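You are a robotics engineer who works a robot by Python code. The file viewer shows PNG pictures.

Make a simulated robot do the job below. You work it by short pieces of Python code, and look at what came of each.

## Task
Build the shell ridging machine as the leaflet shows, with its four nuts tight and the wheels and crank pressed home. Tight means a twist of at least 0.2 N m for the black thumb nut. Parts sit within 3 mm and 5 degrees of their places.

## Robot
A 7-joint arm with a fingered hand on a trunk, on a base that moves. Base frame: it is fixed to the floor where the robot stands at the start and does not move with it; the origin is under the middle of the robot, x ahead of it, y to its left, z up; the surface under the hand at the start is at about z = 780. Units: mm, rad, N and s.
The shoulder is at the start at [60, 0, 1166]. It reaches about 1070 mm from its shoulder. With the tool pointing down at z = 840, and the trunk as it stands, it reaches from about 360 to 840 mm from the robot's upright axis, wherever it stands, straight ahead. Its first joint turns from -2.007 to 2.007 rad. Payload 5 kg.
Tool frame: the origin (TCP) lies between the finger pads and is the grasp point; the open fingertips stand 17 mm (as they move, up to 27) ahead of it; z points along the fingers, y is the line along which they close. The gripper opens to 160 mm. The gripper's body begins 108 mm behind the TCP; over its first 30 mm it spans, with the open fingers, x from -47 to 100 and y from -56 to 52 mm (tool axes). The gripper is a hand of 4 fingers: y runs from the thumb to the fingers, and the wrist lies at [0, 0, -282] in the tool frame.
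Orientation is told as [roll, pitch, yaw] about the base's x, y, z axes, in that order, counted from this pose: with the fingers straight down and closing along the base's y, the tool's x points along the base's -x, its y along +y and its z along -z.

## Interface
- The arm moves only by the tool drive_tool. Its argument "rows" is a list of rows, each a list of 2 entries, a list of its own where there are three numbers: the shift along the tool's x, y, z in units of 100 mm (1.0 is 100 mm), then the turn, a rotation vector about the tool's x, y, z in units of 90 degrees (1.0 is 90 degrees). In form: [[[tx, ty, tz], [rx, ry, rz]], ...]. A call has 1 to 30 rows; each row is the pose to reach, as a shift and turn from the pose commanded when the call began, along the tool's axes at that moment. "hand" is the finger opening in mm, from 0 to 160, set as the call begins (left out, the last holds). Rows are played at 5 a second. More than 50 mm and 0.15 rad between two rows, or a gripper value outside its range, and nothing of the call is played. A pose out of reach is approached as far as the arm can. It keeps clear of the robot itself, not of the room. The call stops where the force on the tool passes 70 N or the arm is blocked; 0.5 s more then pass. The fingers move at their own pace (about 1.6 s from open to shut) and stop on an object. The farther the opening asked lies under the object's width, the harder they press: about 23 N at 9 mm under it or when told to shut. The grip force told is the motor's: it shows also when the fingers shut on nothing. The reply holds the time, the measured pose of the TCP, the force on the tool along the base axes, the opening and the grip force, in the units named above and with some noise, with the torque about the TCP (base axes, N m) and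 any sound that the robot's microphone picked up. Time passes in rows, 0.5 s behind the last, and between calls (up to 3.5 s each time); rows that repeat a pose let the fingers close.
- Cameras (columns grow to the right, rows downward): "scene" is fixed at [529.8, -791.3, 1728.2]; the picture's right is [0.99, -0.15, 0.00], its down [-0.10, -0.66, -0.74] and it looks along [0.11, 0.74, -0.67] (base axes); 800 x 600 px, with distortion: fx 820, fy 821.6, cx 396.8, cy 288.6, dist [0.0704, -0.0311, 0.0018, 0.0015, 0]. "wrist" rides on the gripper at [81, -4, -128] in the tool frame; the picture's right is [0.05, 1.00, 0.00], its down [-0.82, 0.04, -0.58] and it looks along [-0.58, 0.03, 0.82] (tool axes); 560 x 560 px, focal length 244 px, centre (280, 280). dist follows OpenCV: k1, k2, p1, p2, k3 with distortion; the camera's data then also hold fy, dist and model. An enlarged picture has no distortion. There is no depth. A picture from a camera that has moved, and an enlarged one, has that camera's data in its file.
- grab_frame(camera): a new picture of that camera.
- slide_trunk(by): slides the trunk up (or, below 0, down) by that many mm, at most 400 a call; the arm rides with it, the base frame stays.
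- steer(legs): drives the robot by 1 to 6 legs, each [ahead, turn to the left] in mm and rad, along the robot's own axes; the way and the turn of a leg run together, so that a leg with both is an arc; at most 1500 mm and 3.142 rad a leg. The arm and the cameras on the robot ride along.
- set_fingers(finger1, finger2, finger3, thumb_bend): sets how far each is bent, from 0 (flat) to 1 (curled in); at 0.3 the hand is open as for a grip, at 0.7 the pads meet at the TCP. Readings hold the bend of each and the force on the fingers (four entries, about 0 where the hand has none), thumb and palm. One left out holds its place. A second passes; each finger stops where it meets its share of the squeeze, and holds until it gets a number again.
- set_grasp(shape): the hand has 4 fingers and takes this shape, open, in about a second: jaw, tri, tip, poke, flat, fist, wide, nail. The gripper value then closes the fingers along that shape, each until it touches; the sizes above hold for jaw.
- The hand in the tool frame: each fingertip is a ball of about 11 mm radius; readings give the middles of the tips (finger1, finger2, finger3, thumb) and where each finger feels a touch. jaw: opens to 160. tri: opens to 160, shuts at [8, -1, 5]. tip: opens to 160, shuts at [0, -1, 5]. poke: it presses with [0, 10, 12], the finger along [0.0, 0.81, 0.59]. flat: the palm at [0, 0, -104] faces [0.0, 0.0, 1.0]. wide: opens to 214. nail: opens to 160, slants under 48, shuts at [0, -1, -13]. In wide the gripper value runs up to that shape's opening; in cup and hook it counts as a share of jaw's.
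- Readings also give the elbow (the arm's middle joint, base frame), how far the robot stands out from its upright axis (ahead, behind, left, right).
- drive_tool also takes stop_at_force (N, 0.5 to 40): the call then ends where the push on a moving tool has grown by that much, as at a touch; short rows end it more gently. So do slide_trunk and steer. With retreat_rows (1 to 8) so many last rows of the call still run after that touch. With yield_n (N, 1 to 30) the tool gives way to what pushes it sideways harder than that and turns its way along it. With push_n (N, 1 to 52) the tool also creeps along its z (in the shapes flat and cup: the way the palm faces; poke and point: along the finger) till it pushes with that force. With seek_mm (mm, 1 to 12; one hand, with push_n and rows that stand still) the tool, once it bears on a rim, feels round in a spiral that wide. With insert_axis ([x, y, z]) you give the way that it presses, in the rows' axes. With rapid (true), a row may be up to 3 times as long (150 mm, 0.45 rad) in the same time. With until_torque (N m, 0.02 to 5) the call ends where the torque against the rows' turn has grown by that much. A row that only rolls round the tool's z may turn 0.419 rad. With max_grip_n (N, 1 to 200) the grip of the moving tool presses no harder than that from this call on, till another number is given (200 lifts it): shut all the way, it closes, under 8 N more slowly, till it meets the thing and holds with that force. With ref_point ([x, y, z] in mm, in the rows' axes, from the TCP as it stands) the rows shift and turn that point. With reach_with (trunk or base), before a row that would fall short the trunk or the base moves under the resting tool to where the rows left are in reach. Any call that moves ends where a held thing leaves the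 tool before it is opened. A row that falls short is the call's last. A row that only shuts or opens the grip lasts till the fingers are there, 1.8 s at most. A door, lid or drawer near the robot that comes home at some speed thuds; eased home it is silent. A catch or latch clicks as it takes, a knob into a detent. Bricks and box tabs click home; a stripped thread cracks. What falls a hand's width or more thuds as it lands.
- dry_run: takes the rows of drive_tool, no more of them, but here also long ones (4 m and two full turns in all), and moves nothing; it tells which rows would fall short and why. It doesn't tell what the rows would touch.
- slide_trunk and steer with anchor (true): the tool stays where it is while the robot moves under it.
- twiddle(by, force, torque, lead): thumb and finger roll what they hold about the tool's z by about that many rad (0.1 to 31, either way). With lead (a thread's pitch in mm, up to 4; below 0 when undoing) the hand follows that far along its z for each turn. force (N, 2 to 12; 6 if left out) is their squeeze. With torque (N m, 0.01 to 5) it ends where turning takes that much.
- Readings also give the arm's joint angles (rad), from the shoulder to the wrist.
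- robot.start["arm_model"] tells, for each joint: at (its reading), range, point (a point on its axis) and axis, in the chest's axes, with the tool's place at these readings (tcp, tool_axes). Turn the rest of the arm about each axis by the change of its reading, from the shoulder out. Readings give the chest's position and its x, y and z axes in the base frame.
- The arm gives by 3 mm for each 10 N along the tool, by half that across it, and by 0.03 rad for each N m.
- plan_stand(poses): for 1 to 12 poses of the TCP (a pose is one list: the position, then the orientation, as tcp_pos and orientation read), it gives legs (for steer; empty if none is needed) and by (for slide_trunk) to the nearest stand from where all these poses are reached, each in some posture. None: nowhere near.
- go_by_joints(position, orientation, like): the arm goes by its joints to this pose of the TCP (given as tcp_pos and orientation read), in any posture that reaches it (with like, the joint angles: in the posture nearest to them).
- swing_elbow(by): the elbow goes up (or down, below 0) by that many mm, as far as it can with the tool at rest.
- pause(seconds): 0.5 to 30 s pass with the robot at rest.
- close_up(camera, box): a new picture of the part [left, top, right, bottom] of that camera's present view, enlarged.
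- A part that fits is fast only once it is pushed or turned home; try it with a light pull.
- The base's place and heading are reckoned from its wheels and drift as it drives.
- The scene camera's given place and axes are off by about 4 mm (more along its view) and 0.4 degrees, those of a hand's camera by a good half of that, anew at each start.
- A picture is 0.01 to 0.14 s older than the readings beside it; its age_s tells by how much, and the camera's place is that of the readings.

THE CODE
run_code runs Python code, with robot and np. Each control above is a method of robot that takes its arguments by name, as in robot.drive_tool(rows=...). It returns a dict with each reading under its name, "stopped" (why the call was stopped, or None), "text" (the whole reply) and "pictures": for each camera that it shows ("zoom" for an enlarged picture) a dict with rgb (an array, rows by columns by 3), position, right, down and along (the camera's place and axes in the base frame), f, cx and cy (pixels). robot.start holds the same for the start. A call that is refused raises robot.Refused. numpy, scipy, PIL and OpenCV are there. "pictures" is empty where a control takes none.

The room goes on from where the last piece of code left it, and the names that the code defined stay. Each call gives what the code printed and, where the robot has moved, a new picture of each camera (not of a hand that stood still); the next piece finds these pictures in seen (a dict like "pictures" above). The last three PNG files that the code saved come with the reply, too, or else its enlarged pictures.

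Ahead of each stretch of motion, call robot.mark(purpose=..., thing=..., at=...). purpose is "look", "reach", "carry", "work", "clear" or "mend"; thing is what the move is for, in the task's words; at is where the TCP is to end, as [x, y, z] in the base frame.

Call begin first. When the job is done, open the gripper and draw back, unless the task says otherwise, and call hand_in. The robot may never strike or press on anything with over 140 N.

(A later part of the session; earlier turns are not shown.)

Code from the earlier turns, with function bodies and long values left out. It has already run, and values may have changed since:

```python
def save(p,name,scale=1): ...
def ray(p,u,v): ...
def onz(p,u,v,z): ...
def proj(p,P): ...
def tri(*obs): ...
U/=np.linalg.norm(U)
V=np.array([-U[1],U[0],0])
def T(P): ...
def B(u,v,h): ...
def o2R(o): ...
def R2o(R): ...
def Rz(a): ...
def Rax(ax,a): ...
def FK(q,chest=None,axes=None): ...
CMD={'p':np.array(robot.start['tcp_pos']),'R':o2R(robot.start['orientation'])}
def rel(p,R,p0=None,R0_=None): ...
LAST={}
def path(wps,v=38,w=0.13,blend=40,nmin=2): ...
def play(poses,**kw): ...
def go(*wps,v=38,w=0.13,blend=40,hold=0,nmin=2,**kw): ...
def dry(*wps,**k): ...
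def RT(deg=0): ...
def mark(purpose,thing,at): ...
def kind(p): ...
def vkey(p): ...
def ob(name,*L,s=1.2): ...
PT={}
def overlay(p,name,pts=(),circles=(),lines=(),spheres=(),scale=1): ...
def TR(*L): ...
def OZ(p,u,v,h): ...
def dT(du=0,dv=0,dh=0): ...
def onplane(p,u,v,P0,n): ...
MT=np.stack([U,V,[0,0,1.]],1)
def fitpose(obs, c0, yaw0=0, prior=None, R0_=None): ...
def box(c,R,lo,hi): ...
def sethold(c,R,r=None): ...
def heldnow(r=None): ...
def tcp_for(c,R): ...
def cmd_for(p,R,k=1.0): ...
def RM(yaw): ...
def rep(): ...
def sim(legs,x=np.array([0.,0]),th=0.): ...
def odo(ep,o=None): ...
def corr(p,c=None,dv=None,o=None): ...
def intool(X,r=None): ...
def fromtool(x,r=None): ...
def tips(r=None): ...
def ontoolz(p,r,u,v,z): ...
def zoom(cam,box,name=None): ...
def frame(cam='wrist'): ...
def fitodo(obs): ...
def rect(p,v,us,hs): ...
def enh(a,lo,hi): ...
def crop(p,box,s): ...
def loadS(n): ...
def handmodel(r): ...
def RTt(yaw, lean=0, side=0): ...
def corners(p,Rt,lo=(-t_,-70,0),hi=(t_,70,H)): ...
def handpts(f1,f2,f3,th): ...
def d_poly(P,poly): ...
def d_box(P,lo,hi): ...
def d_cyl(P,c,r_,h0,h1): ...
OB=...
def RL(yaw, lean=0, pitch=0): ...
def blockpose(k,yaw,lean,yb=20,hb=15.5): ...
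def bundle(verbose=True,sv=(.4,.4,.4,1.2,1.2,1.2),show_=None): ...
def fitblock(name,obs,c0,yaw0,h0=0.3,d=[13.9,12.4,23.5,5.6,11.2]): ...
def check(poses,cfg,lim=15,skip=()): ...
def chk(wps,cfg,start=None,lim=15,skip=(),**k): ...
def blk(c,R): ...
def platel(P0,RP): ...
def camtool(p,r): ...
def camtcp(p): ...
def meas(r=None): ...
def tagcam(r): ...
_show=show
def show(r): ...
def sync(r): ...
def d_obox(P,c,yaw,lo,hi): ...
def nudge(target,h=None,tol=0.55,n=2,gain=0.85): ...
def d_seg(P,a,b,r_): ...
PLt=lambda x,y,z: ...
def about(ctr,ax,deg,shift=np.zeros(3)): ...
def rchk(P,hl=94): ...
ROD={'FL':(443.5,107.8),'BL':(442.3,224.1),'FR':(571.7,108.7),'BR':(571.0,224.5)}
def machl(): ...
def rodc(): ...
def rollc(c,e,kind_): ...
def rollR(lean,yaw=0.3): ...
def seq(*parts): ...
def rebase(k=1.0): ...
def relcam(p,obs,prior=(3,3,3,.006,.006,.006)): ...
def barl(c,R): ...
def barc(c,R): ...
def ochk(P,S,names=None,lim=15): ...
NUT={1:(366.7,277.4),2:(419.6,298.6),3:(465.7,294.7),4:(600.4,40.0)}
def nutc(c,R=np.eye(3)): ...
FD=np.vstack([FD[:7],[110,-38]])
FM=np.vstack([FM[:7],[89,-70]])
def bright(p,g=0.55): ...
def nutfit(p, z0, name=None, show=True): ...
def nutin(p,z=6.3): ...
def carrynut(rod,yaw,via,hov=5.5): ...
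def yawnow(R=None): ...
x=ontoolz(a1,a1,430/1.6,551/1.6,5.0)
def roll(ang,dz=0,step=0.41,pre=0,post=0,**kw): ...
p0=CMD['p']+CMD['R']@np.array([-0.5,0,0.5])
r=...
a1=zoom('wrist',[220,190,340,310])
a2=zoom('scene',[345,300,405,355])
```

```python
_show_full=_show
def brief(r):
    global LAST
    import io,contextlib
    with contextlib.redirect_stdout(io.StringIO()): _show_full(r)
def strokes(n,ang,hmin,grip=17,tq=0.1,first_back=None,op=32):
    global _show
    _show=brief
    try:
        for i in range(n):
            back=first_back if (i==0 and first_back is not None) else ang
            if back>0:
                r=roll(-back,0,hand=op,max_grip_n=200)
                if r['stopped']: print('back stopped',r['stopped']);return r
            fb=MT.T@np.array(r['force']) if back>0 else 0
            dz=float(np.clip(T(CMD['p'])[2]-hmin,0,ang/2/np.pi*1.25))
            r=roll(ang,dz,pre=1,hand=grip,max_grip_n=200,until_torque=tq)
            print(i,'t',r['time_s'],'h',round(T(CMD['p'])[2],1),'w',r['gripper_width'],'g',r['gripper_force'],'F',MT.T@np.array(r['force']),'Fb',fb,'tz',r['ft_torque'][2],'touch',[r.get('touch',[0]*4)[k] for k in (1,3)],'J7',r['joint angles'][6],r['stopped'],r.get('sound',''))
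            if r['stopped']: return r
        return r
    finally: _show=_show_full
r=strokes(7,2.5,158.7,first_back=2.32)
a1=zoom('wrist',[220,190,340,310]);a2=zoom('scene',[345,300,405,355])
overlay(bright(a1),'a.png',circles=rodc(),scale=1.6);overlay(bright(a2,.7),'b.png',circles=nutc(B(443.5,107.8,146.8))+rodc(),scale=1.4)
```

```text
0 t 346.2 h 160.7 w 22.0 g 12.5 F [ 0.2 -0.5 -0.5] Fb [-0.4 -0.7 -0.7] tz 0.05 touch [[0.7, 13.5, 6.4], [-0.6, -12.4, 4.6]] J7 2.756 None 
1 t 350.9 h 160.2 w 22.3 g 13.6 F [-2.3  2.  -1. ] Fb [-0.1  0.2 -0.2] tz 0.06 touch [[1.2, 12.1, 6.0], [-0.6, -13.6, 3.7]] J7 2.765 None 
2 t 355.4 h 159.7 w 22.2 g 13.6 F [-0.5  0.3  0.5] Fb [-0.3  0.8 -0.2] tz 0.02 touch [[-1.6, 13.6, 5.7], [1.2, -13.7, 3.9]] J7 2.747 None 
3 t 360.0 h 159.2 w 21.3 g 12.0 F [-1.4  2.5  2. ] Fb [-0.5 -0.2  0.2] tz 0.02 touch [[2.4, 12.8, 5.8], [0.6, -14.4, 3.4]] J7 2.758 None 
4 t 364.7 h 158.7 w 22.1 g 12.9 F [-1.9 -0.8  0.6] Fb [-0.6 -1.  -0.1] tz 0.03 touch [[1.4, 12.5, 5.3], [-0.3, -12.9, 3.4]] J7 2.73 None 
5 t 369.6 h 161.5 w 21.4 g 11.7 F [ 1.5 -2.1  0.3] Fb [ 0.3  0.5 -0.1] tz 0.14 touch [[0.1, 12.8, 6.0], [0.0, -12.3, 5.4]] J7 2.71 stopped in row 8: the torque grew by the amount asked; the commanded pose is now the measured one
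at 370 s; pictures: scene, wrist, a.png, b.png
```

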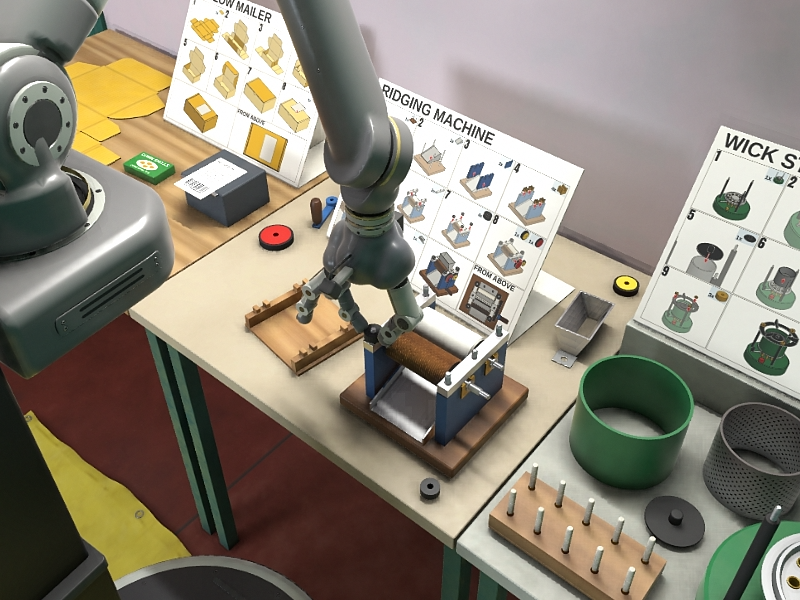

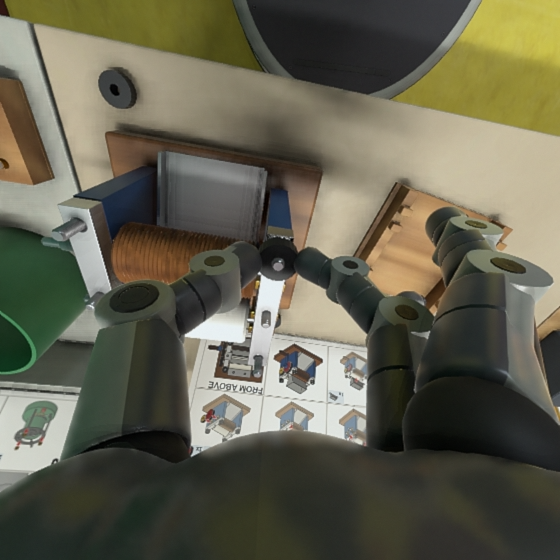

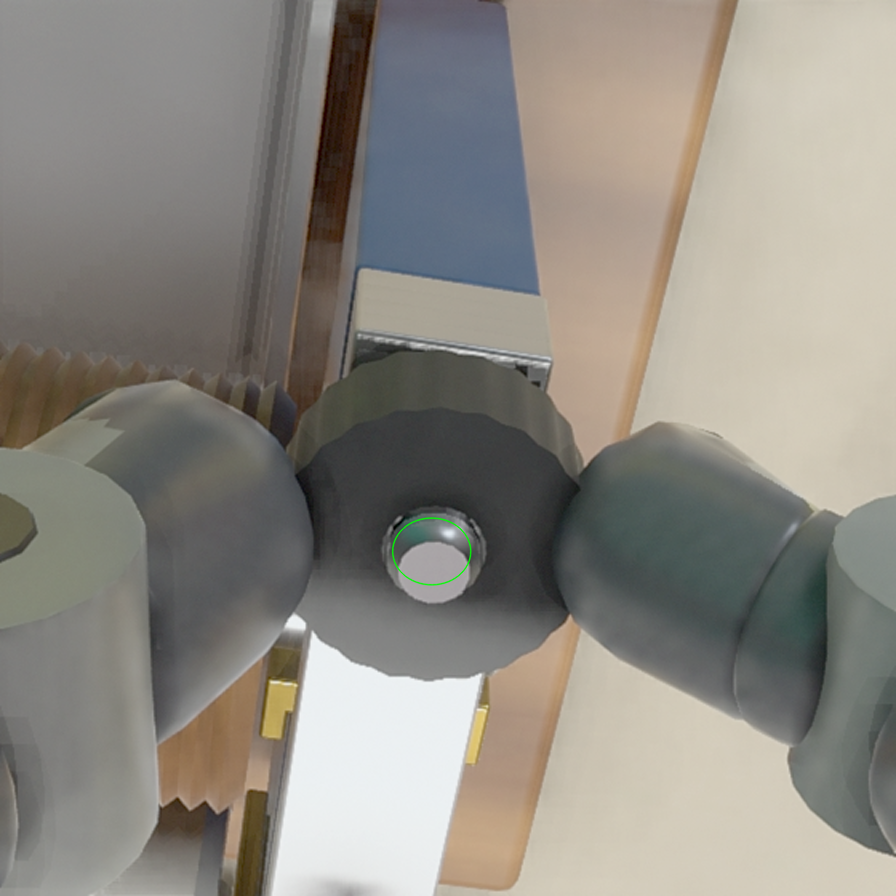

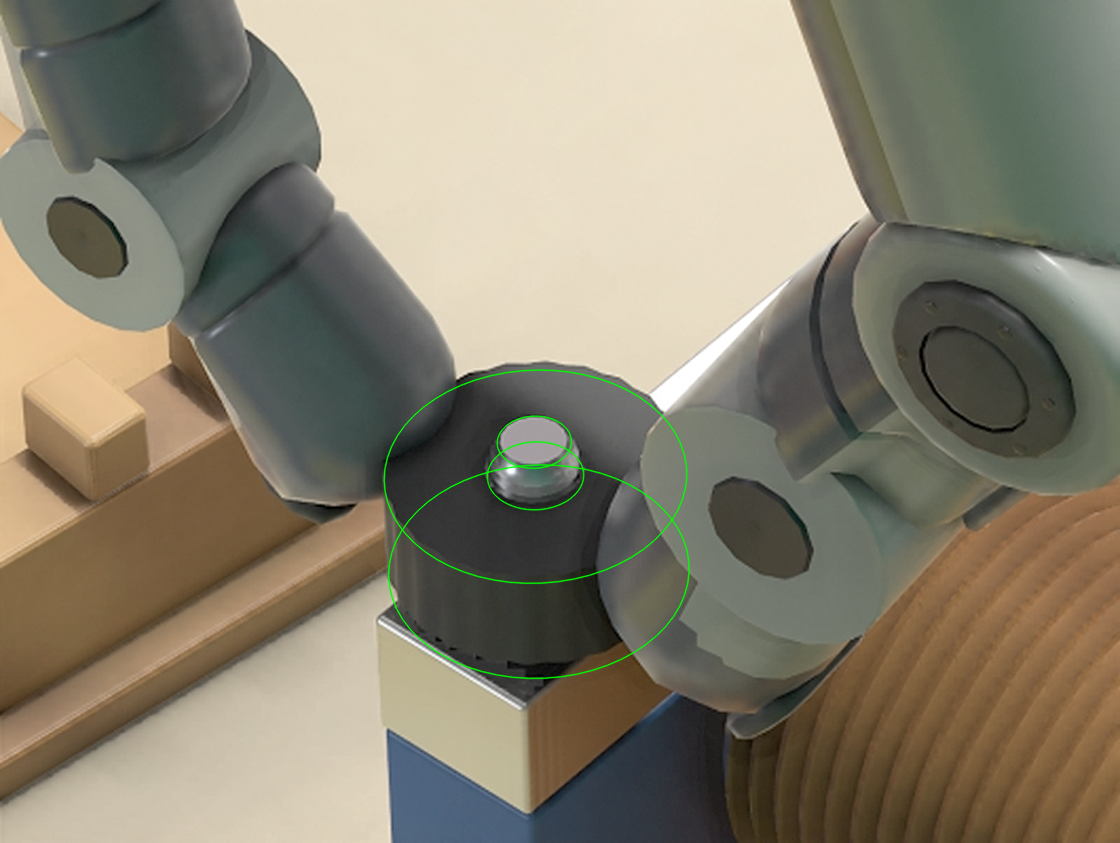

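```python
print([T(PT['nut%d'%i]) for i in (1,2,3,4)])
a2=zoom('scene',[358,322,392,352]);save(bright(a2,0.5),'a.png',1.5)
_show=brief
r=play([(CMD['p'],CMD['R'])]*2);print(r['ft_torque'],r['text'][:0])
r=roll(0.2,0,step=0.04,until_torque=0.14);print(r['stopped'],r['ft_torque'],r['joint angles'],r.get('touch'),r['gripper_force'],yawnow())
_show=_show_full
a2=zoom('scene',[358,322,392,352]);save(bright(a2,0.5),'b.png',1.5)
```

```text
[array([366.7, 277.4,  13.8]), array([419.6, 298.6,  13.8]), array([465.7, 294.7,  14. ]), array([600.4,  40. ,  13.7])]
[-0.02, -0.01, 0.13] 
stopped in row 6: the torque grew by the amount asked; the commanded pose is now the measured one [-0.01, 0.02, 0.21] [-0.239, 0.998, -0.658, 2.292, 1.461, 0.632, 2.861] [None, [-1.3, 13.0, 6.0], None, [0.4, -12.7, 5.4]] 11.4 -1.3677274001746866
at 372 s; pictures: scene, wrist, a.png, b.png
```

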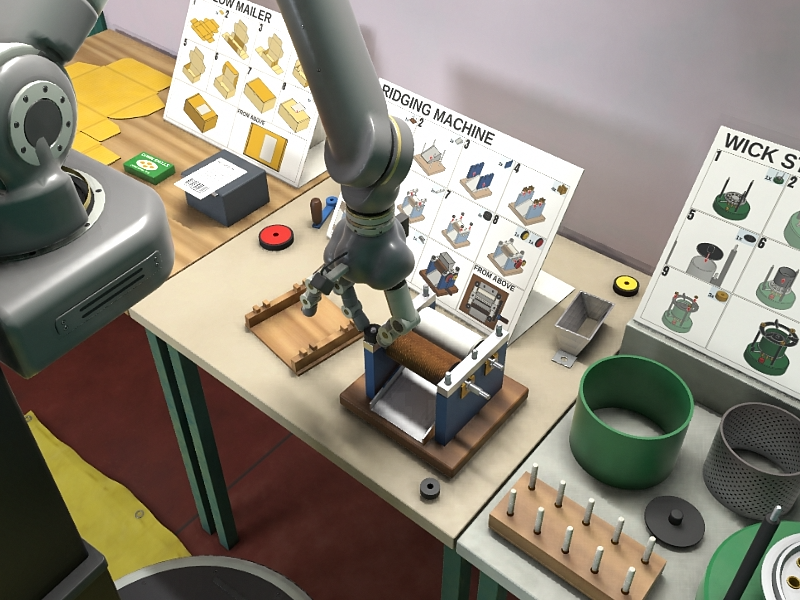

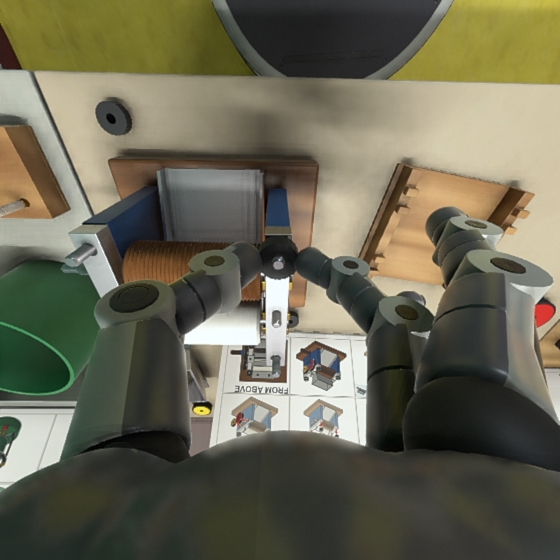

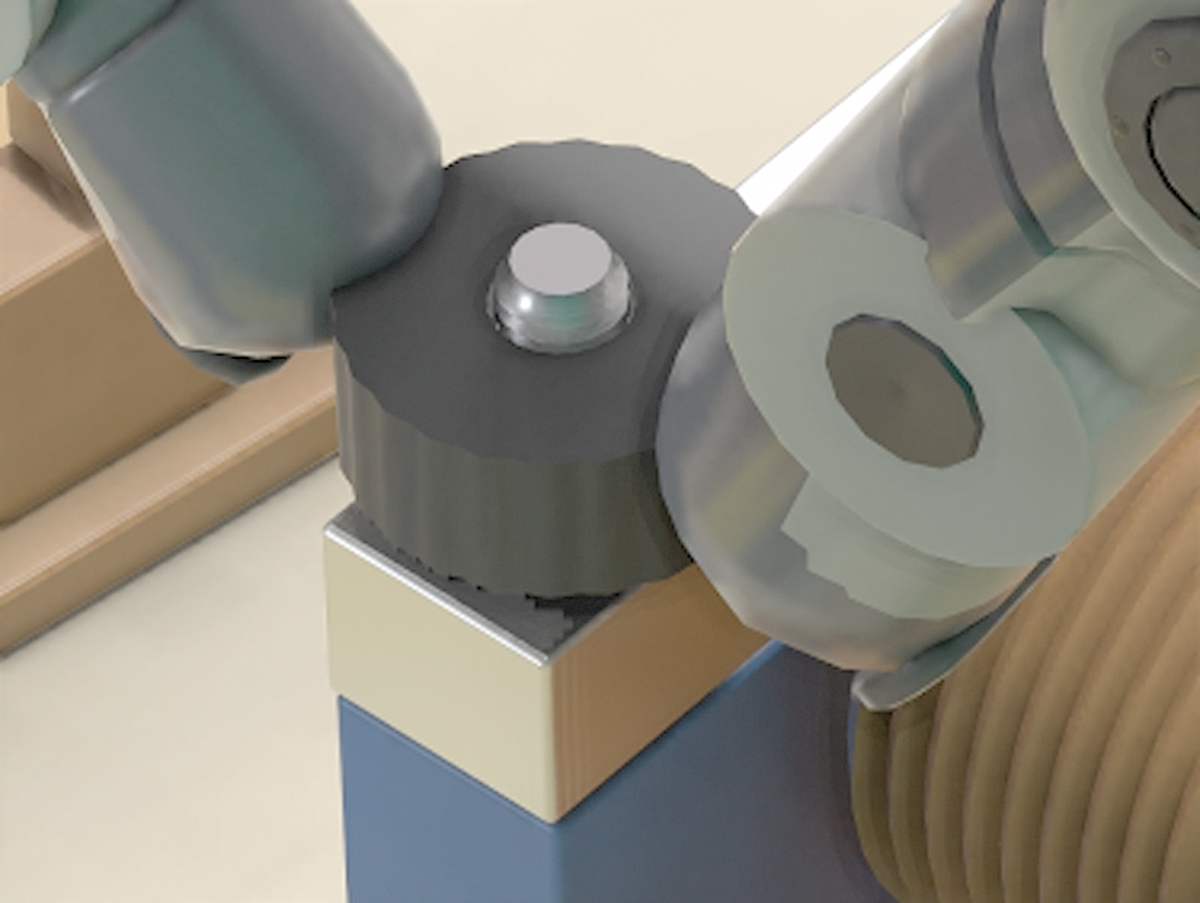

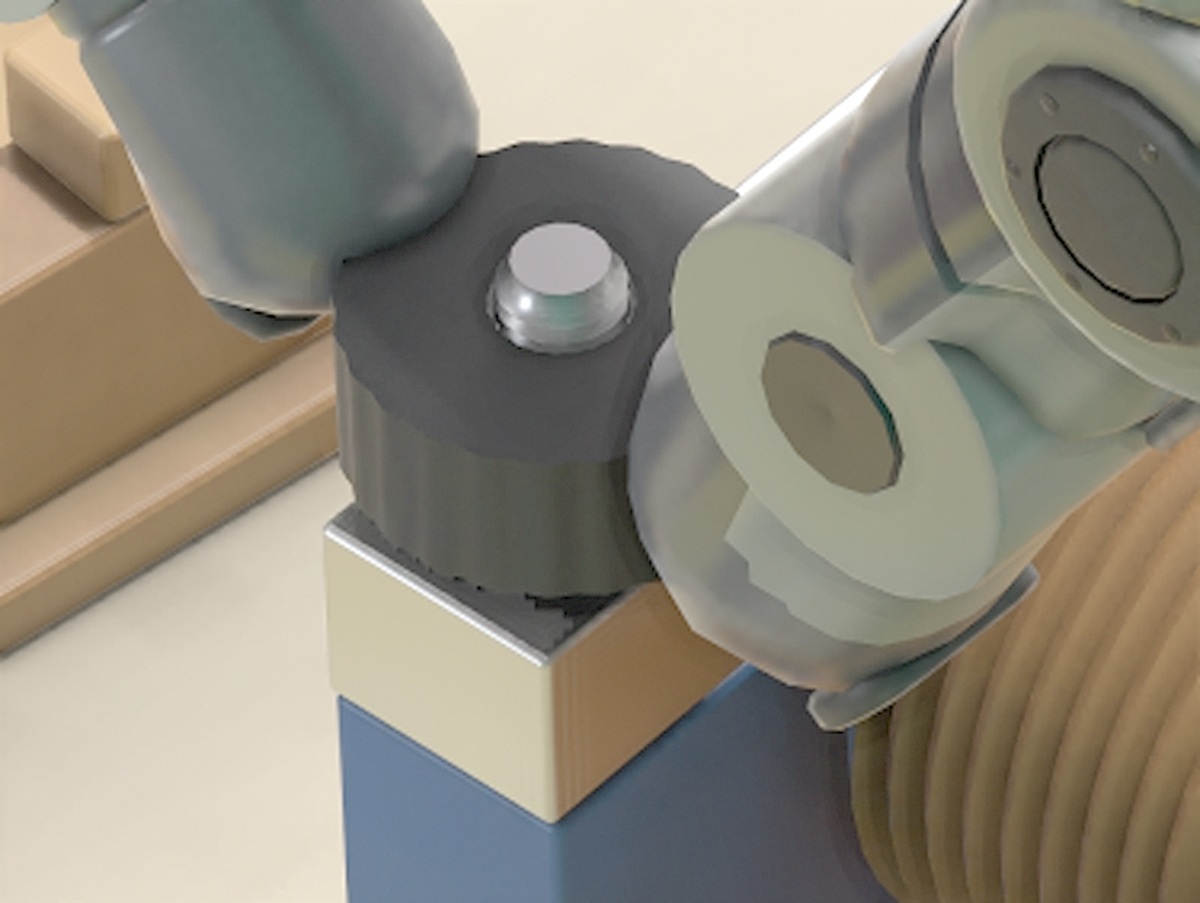

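```python
a1=zoom('wrist',[240,215,320,295])
print(a2['f'],a2['rgb'].shape)
Nn=[0,1,0]
def onv(p,u,v,vv): return T(onplane(p,u,v,B(0,vv,0),V))
def onu(p,u,v,uu): return T(onplane(p,u,v,B(uu,0,0),U))
k=1.5
print('rod top',onv(a2,561/k,258/k,107.8),'nut top',onv(a2,561/k,302/k,107.8),'nut bottom ctr',onv(a2,561/k,(597-161)/k,107.8))
for vv in (95.5,96.5): print('bar corners',onv(a2,545/k,664/k,vv),onv(a2,325/k,527/k,vv),onv(a2,555/k,822/k,vv),onv(a2,331/k,690/k,vv))
overlay(bright(a1),'a.png',circles=[(B(443.5,107.8,153.5),[0,0,1],13.5)],lines=barl(B(442.9,165.95,130.3),RM(90.6)),scale=1.8)
a3=zoom('scene',[425,365,475,410]);overlay(a3,'b.png',lines=barl(B(571.35,166.6,130.3),RM(90.35)),circles=rodc(),scale=1.5)
```

```text
12714.5 (602, 800, 3)
rod top [443.6 107.8 157.3] nut top [443.5 107.8 153.6] nut bottom ctr [443.1 107.8 142.2]
bar corners [452.6  95.5 138.8] [435.2  95.5 138.9] [453.   95.5 125.7] [435.   95.5 125. ]
bar corners [451.7  96.5 137.4] [434.2  96.5 137.5] [452.   96.5 124.2] [434.1  96.5 123.5]
at 372 s; pictures: a.png, b.png
```

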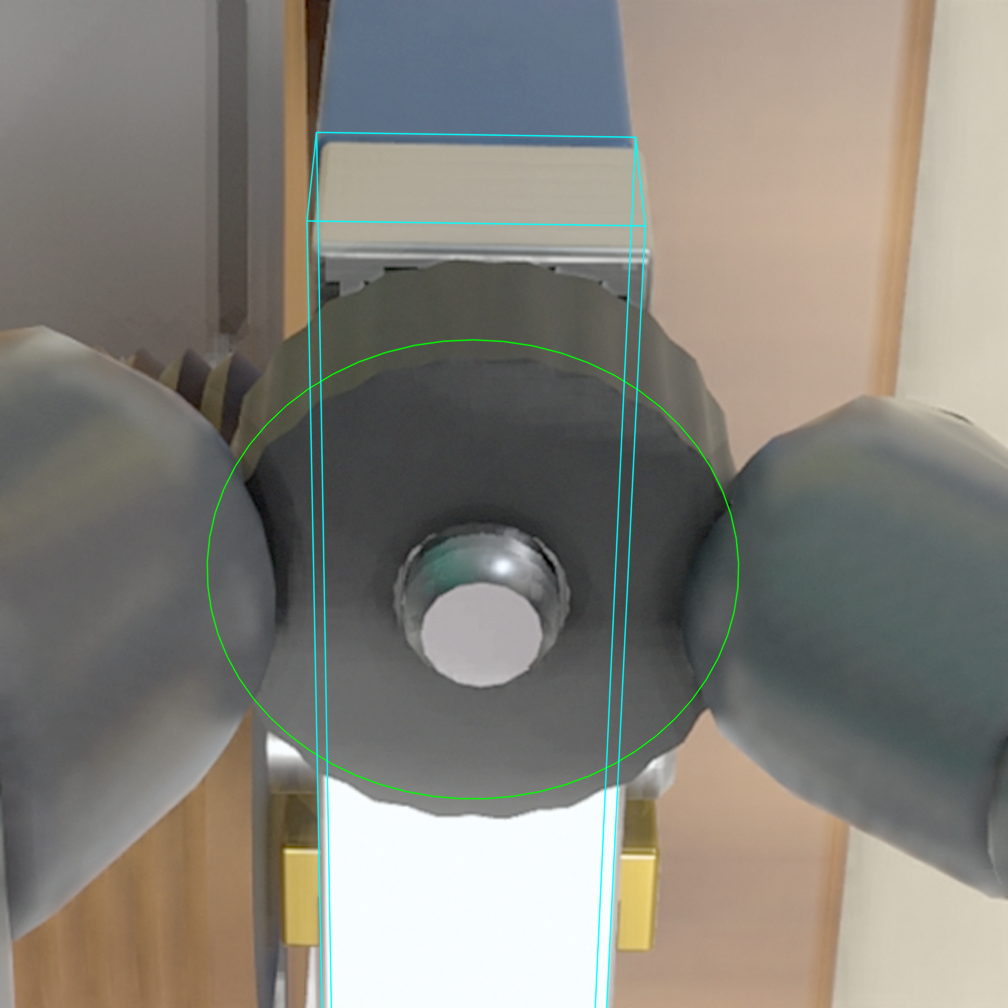

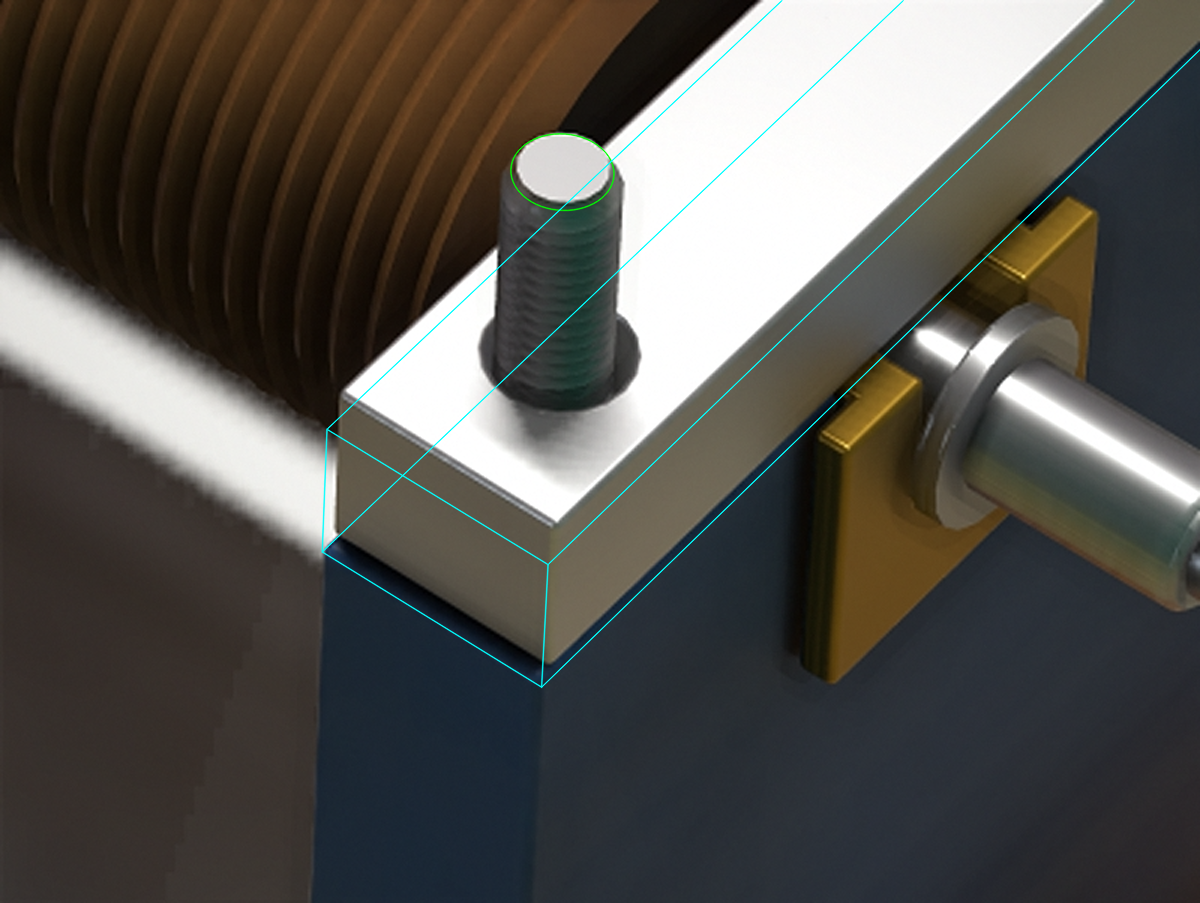

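```python
r=roll(0.12,0,step=0.03,pre=1,post=3,hand=13,until_torque=0.11);print(r['ft_torque'],r['gripper_force'],yawnow())
a2=zoom('scene',[358,322,392,352]);save(bright(a2,0.5),'b.png',1.5)
```

```text
t 373.7 stop: stopped in row 5: the torque grew by the amount asked; the commanded pose is now the measured one | T [442.8 108.  160.7] meas-cmd [0. 0. 0.] [0.0, 0.0, 0.0] | F(uvz) [ 0.6  0.1 -1.8] [-0.02, -0.05, 0.32] | w 21.3 21.5 [0.0, 19.7, 0.1, 0.0, 19.4, 0.0]
   q [-0.246, 1.0, -0.663, 2.292, 1.457, 0.634, 2.923] elbow [245.8 105.  779.3] chest [ 335.1 -287.9  596.9]
   > touch: [-, [-0.9, 13.2, 5.5], -, [1.0, -13.4, 5.8]]
   > joints allow a turn about the tool's z of: [0.0, -6.283]
[-0.05, -0.02, 0.32] 21.5 -4.673650249975935
at 374 s; pictures: scene, wrist, b.png
```

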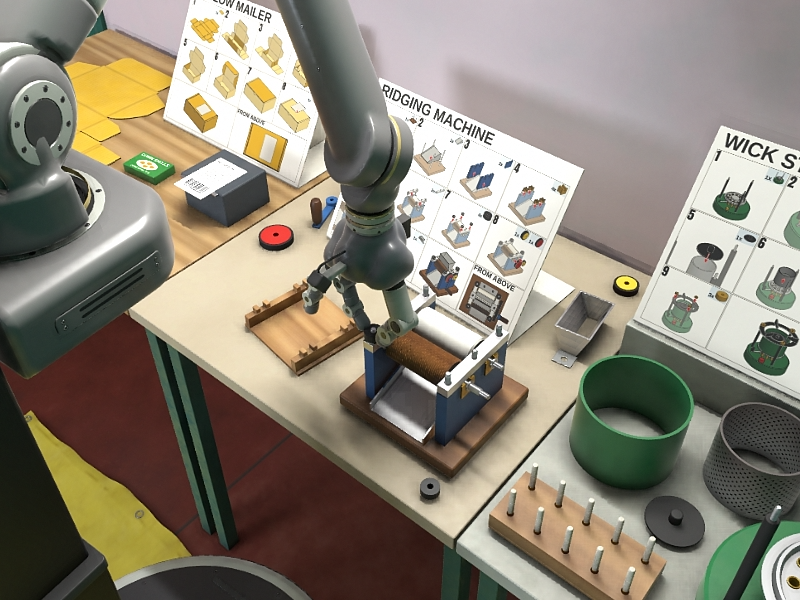

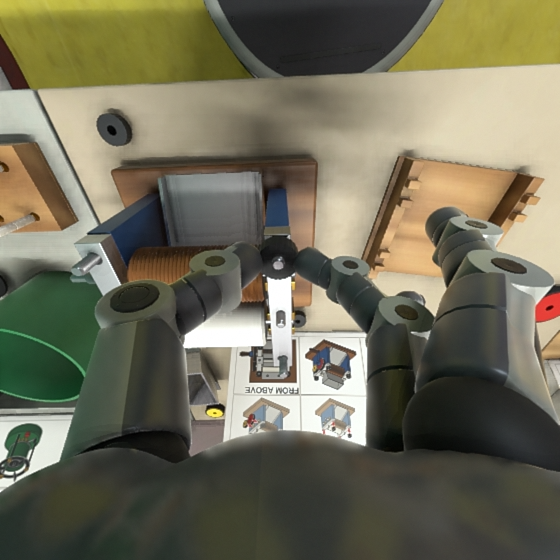

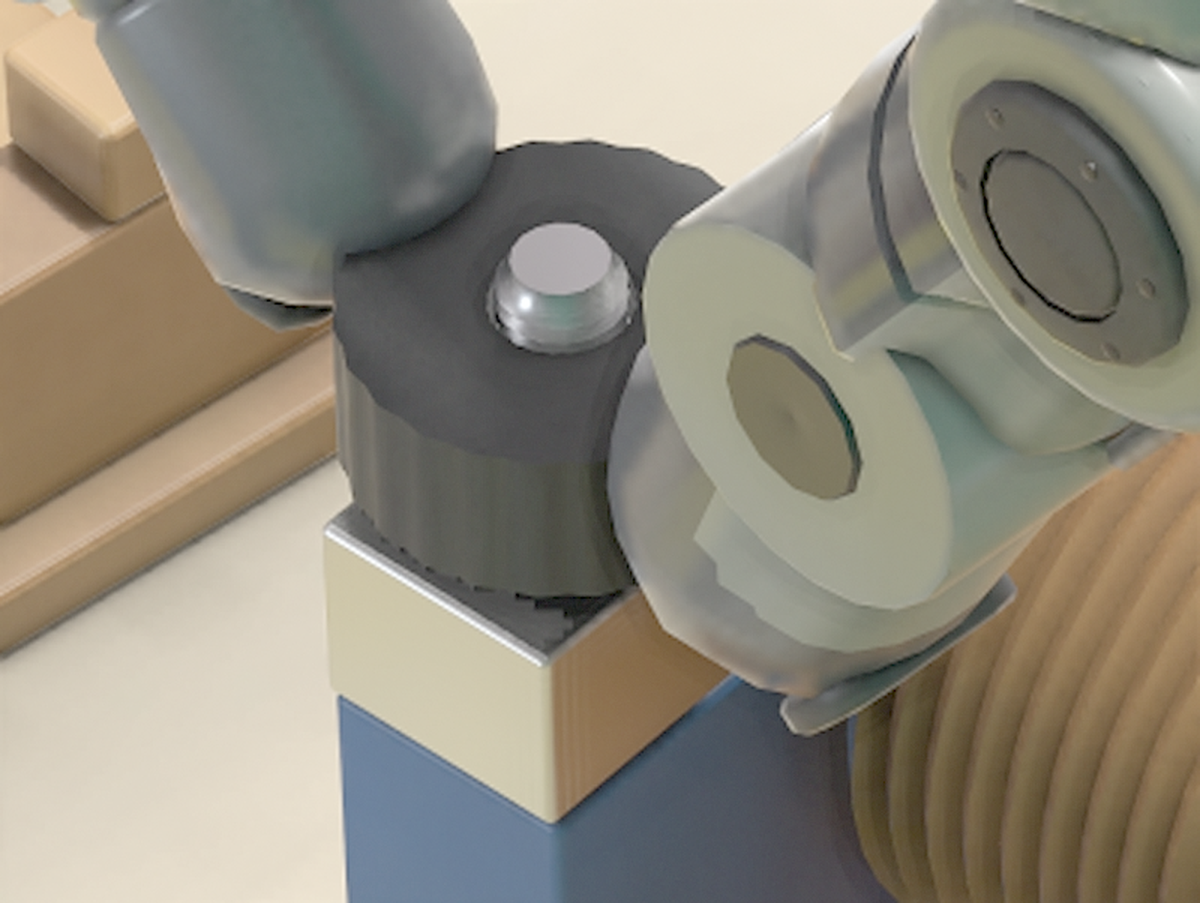

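```python
FY=[-1,11,17.5,44,68,90,100,116,124];FZ=[2,6,6,6,7,7,2.5,-8,-15];FD=np.vstack([FD[:6],[96,-26],FD[6:8]]);FM=np.vstack([FM[:6],[86,-64],FM[6:8]])
OB['barL']=lambda P:d_obox(P,(442.9,166.3,124.3),0.6,(-9,-70,0),(9,70,14.2));OB['barR']=lambda P:d_obox(P,(571.35,167.4,124.3),0.35,(-9,-70,0),(9,70,14.2))
def nuton(n): OB['on'+n]=(lambda c:lambda P:d_cyl(P,c,13.7,138,153.7))(ROD[n])
nuton('FL')
def nchk(i,y):
    sk=['nut%d'%i,'table']
    for cfg in ((124,28,124,-30.5),(100,21,96,-24)): check([(B(*NUT[i],h),RT(y)) for h in (19.5,25,30,45,70,100,130)],cfg,10,sk)
for y in (36,40): nchk(4,y)
mark('clear','black thumb nut',dT(0,0,30))
Rg=RT(-322);pg=B(*NUT[4],19.5)
wps=[(B(520,60,205),RT(-345)),(B(600,34,150),Rg),(B(*NUT[4],42),Rg)]
rows=[(CMD['p'],CMD['R'])]+[(dT(0,0,z),CMD['R']) for z in (2,10,24)]
sv=dict(CMD);CMD['p']=rows[-1][0];rest=path([(dT(5,-5,18),None)]+wps);CMD.update(sv)
m=check(rest,(124,28,124,-30.5),12,['nut4'])
print(robot.dry_run(rows=[rel(p,R) for p,R in rows+rest])['text'][:150])
if m>3:
    r=play(rows,hand=36,max_grip_n=10)
    mark('reach','black thumb nut',pg);r=play(rest[1:]);print(r['fingertips'])
    a1=zoom('wrist',[190,160,370,340]);overlay(bright(a1),'a.png',circles=nutc(B(*NUT[4],7.5)),scale=1.5)
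```

```text
clear: {'base': (7.5, 'thumb', [600.0, 40.0, 20.0]), 'rodFR': (6.4, 'block', [600.0, 40.0, 20.0]), 'barR': (9.0, 'block', [600.0, 40.0, 20.0])}
clear: {'base': (7.4, 'thumb', [600.0, 40.0, 20.0]), 'rodFR': (6.4, 'block', [600.0, 40.0, 20.0]), 'barR': (9.0, 'block', [600.0, 40.0, 20.0])}
clear: {'plateR': (9.6, 'palm', [600.0, 40.0, 20.0]), 'base': (5.4, 'thumb', [600.0, 40.0, 25.0]), 'barR': (9.1, 'block', [600.0, 40.0, 20.0])}
clear: {'plateR': (9.6, 'palm', [600.0, 40.0, 20.0]), 'base': (5.4, 'thumb', [600.0, 40.0, 20.0]), 'barR': (9.1, 'block', [600.0, 40.0, 20.0])}
clear: {'base': (11.2, 'thumb', [600.0, 40.0, 42.0])}
every row is in reach
fingertips at the last pose, as now bent (base frame): [[573.0, -169.0, 818.0], [652.0, -155.0, 816.0], [586.0, -111.0, 817.0], 
t 375.8 stop: None | T [444.7 108.3 185. ] meas-cmd [1.9 0.4 0.3] [0.09, 0.03, -0.42] | F(uvz) [0.4 0.6 0.2] [0.01, -0.02, -0.01] | w 35.9 0.0 [0.0, 0.0, 0.0, 0.1, 0.0, 0.0]
   q [-0.271, 0.935, -0.707, 2.318, 1.36, 0.642, 2.998] elbow [243.7  90.9 800.2] chest [ 335.2 -287.9  596.9]
   > joints allow a turn about the tool's z of: [0.0, -6.283]
t 378.4 stop: None | T [601.1  40.5  40.6] meas-cmd [ 0.7  0.5 -1.4] [-0.13, 0.13, -0.22] | F(uvz) [0.3 0.2 0.3] [-0.01, 0.02, 0.02] | w 35.9 0.1 [0.0, 0.0, 0.1, 0.0, 0.0, 0.0]
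   q [0.309, 1.299, -0.532, 2.039, 1.669, 0.618, 1.639] elbow [438.5 136.3 664.8] chest [ 335.  -287.9  596.9]
   > joints allow a turn about the tool's z of: [2.618, -4.712]
[[29.5, 124.2, -15.3], [-0.4, 29.1, 6.6], [-29.6, 124.6, -15.4], [0.5, -31.2, 4.8]]
at 378 s; pictures: scene, wrist, a.png
```

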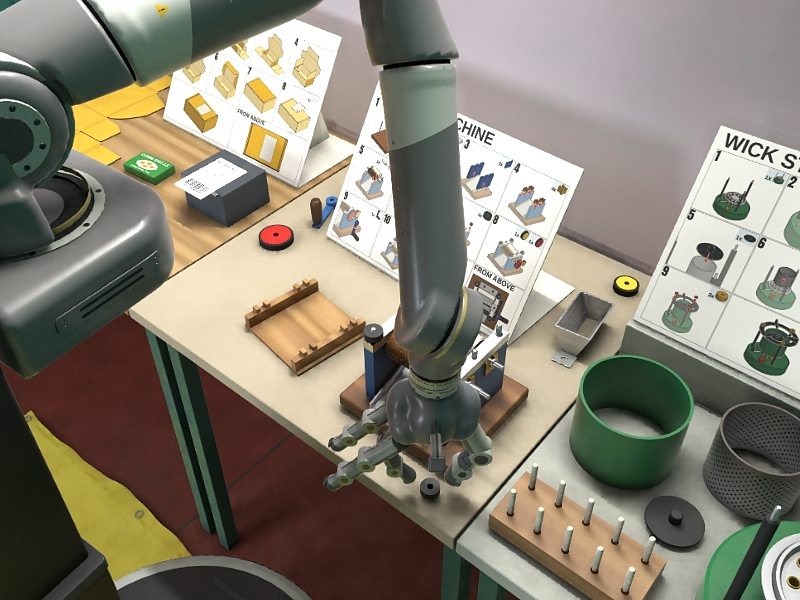

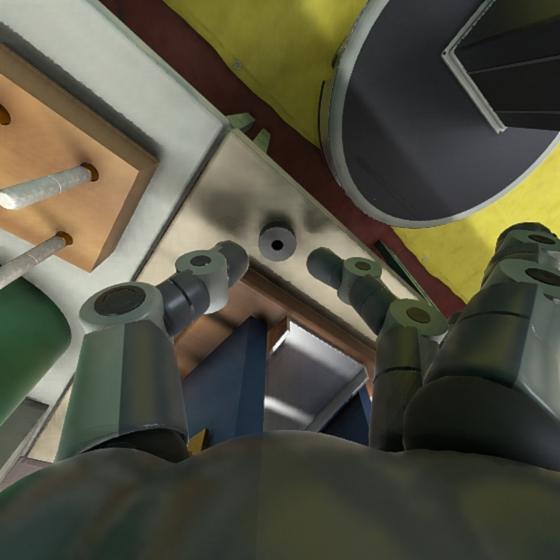

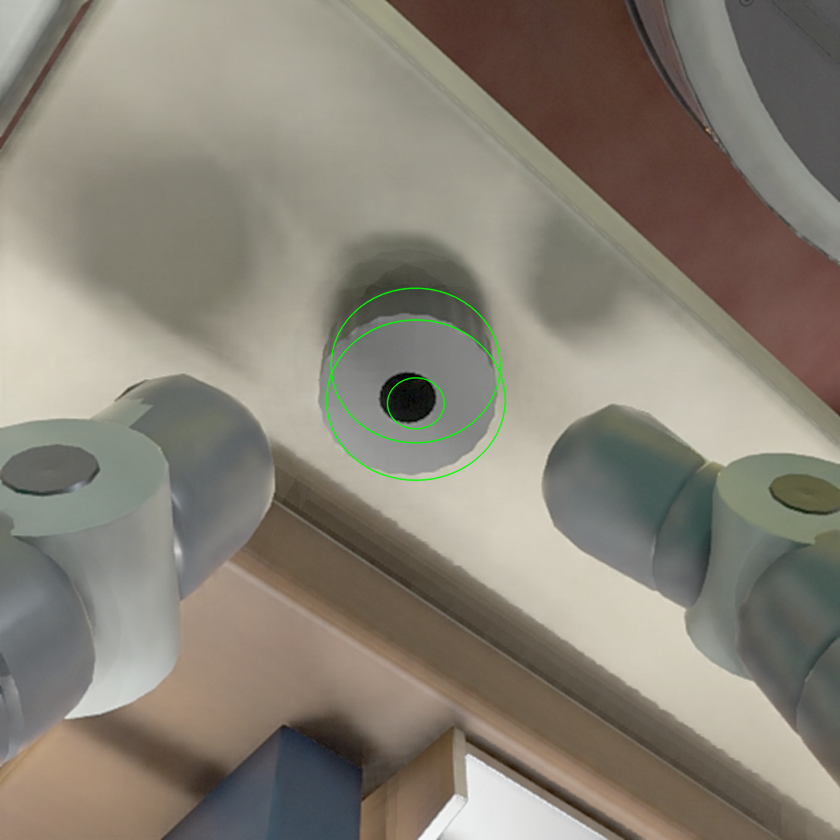

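```python
def grabnut(a1,uv=None):
    pc,Rc=camtcp(a1);z0=T(pc)[2]-13.8
    u,v=uv or nutfit(a1,z0)[:2]
    ct=ontoolz(a1,a1,u,v,z0);print('top in tool',ct)
    d=ct-[-0.3,-0.3,4.3]
    r=go((CMD['p']+CMD['R']@np.array([d[0],d[1],4]),None),(CMD['p']+CMD['R']@d,None),v=7,blend=3,stop_at_force=4)
    r=play([(CMD['p'],CMD['R'])]*4,hand=16,max_grip_n=10);print(r['fingertips'])
    return zoom('wrist',[220,200,340,320])
a1=grabnut(a1);save(bright(a1),'a.png',1.2)
nt=nutin(a1,4.5)
```

```text
top in tool [ 1.1 -0.5 26.8]
t 380.5 stop: stopped in row 6: the force on the tool changed by as much as was asked; the commanded pose now lies on the row's line, as far along as the tool got | T [600.9  37.6  19.1] meas-cmd [0. 0. 0.] [0.0, 0.0, 0.0] | F(uvz) [-0.5 -0.4  0.7] [0.01, 0.0, 0.02] | w 36.2 0.0 [0.1, 0.0, 0.0, 0.0, 0.1, 0.0]
   q [0.319, 1.356, -0.52, 1.998, 1.716, 0.621, 1.607] elbow [443.4 139.8 645.2] chest [ 335.1 -287.9  596.9]
   > joints allow a turn about the tool's z of: [2.618, -4.712]
t 382.4 stop: None | T [601.   37.6  19.1] meas-cmd [0.  0.1 0. ] [0.0, 0.0, 0.01] | F(uvz) [ 0.4 -0.3 -0.9] [0.01, -0.01, 0.03] | w 23.3 10.1 [0.0, 8.1, 0.0, 0.0, 8.1, 0.0]
   q [0.319, 1.356, -0.52, 1.998, 1.716, 0.621, 1.607] elbow [443.4 139.8 645.2] chest [ 335.2 -287.9  596.9]
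   > mean force: [0.07, 0.15, -0.01]
   > touch: [-, [-1.9, 15.2, 6.3], -, [-2.4, -12.2, 4.2]]
   > joints allow a turn about the tool's z of: [2.618, -4.712]
[[30.3, 97.5, 4.3], [0.1, 22.3, 6.2], [-30.1, 101.5, 2.0], [0.1, -22.3, 3.8]]
nut top in tool [-3.5  1.6  4.5] blob 63 53
at 382 s; pictures: scene, wrist, a.png
```

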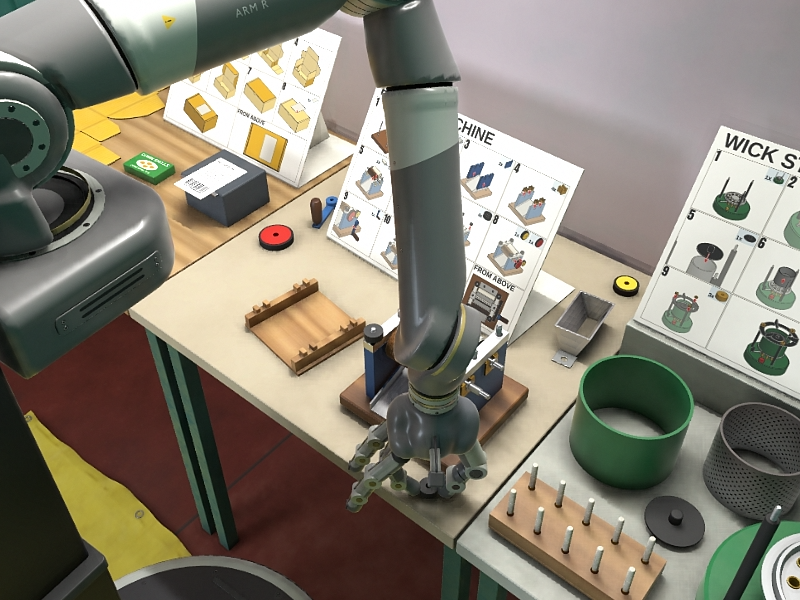

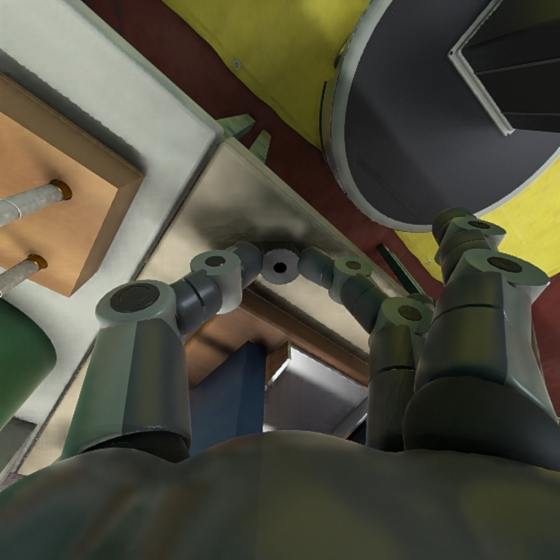

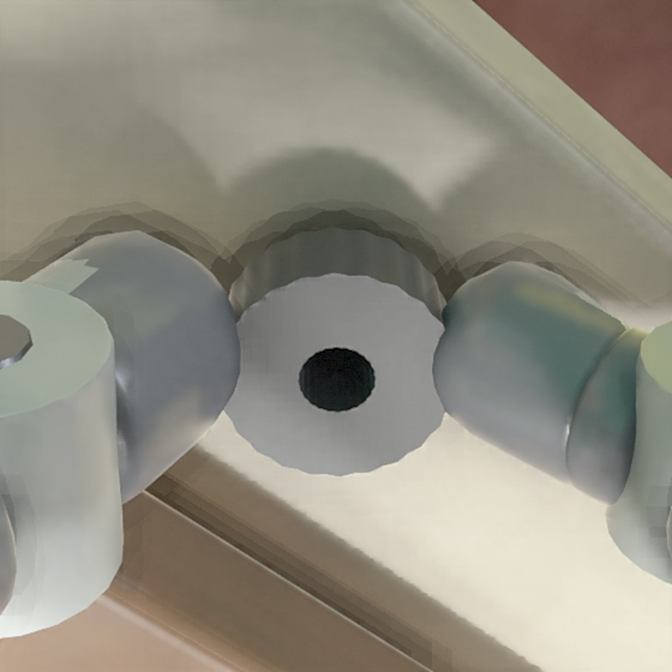

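```python
OB.pop('nut4',None)
def carrynut(rod,yaw,via,hov=5):
    Rp=RT(yaw);ph=B(*ROD[rod],157+hov+15)-Rp@nt
    p0=CMD['p'];R0c=CMD['R'];rows=[(p0+[0,0,z],R0c) for z in (2,8,18)]
    sv=dict(CMD);CMD['p']=rows[-1][0]
    rows+=path(list(via)+[(ph+[0,0,18],Rp),(ph,Rp)],w=0.145)[1:];CMD.update(sv)
    m=check(rows[2:],(100,22,100,-24),12,['nut%d'%j for j in range(1,5)]+['table'])
    return rows,m,ph
rows,m,ph=carrynut('FR',-128,[(B(603,30,120),RT(-318)),(B(598,40,190),RT(-280)),(B(582,80,215),RT(-190))])
print(len(rows),robot.dry_run(rows=[rel(p,R) for p,R in rows[::2]+rows[-1:]])['text'][:150])
def lookhover(rod,box2):
    a1=zoom('wrist',[220,190,340,310]);a2=zoom('scene',box2)
    pc,Rc=camtcp(a1);cn=pc+Rc@(nt+[0,0,6]);print('nut',T(cn)+[0,0,6],'rod',ROD[rod])
    bl=box(B(442.9,166.3,131.4),RM(90.6),(-70,-9,-7),(70,9,7))+box(B(571.35,167.4,131.4),RM(90.35),(-70,-9,-7),(70,9,7))
    overlay(bright(a1),'a.png',circles=nutc(cn)+rodc()+[(B(*ROD[rod],138.5),[0,0,1],4)],lines=bl[:6] if rod[1]=='L' else bl[6:],scale=1.6);overlay(bright(a2,.7),'b.png',circles=nutc(cn)+rodc(),scale=1.4)
    return a1,a2
if m>4:
    mark('carry','black thumb nut',ph-[0,0,18]);r=play(rows)
    a1,a2=lookhover('FR',[420,335,480,395])
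```

```text
clear: {'base': (11.6, 'thumb', [601.0, 38.0, 37.0])}
30 would fall short: row 14, 15, 16 (row 14: joint 5, 7 at its end (1 is at the shoulder); short by 2.0 mm and 0.75 rad; another posture of the arm reach
t 389.0 stop: None | T [567.5 109.9 181. ] meas-cmd [-0.4  0.3 -0.5] [-0.29, 0.02, -0.24] | F(uvz) [ 0.4 -0.  -0.4] [0.02, -0.03, 0.04] | w 23.3 9.7 [0.0, 7.7, 0.0, 0.0, 7.9, 0.1]
   q [0.543, 0.803, -0.164, 2.145, 0.457, 0.269, -0.492] elbow [475.7  38.4 838.4] chest [ 335.  -287.9  596.9]
   > touch: [-, [-1.7, 14.4, 5.7], -, [-1.7, -12.3, 3.9]]
   > joints allow a turn about the tool's z of: [4.363, -3.84]
nut [571.3 109.  176.5] rod (571.7, 108.7)
at 389 s; pictures: scene, wrist, a.png, b.png
```

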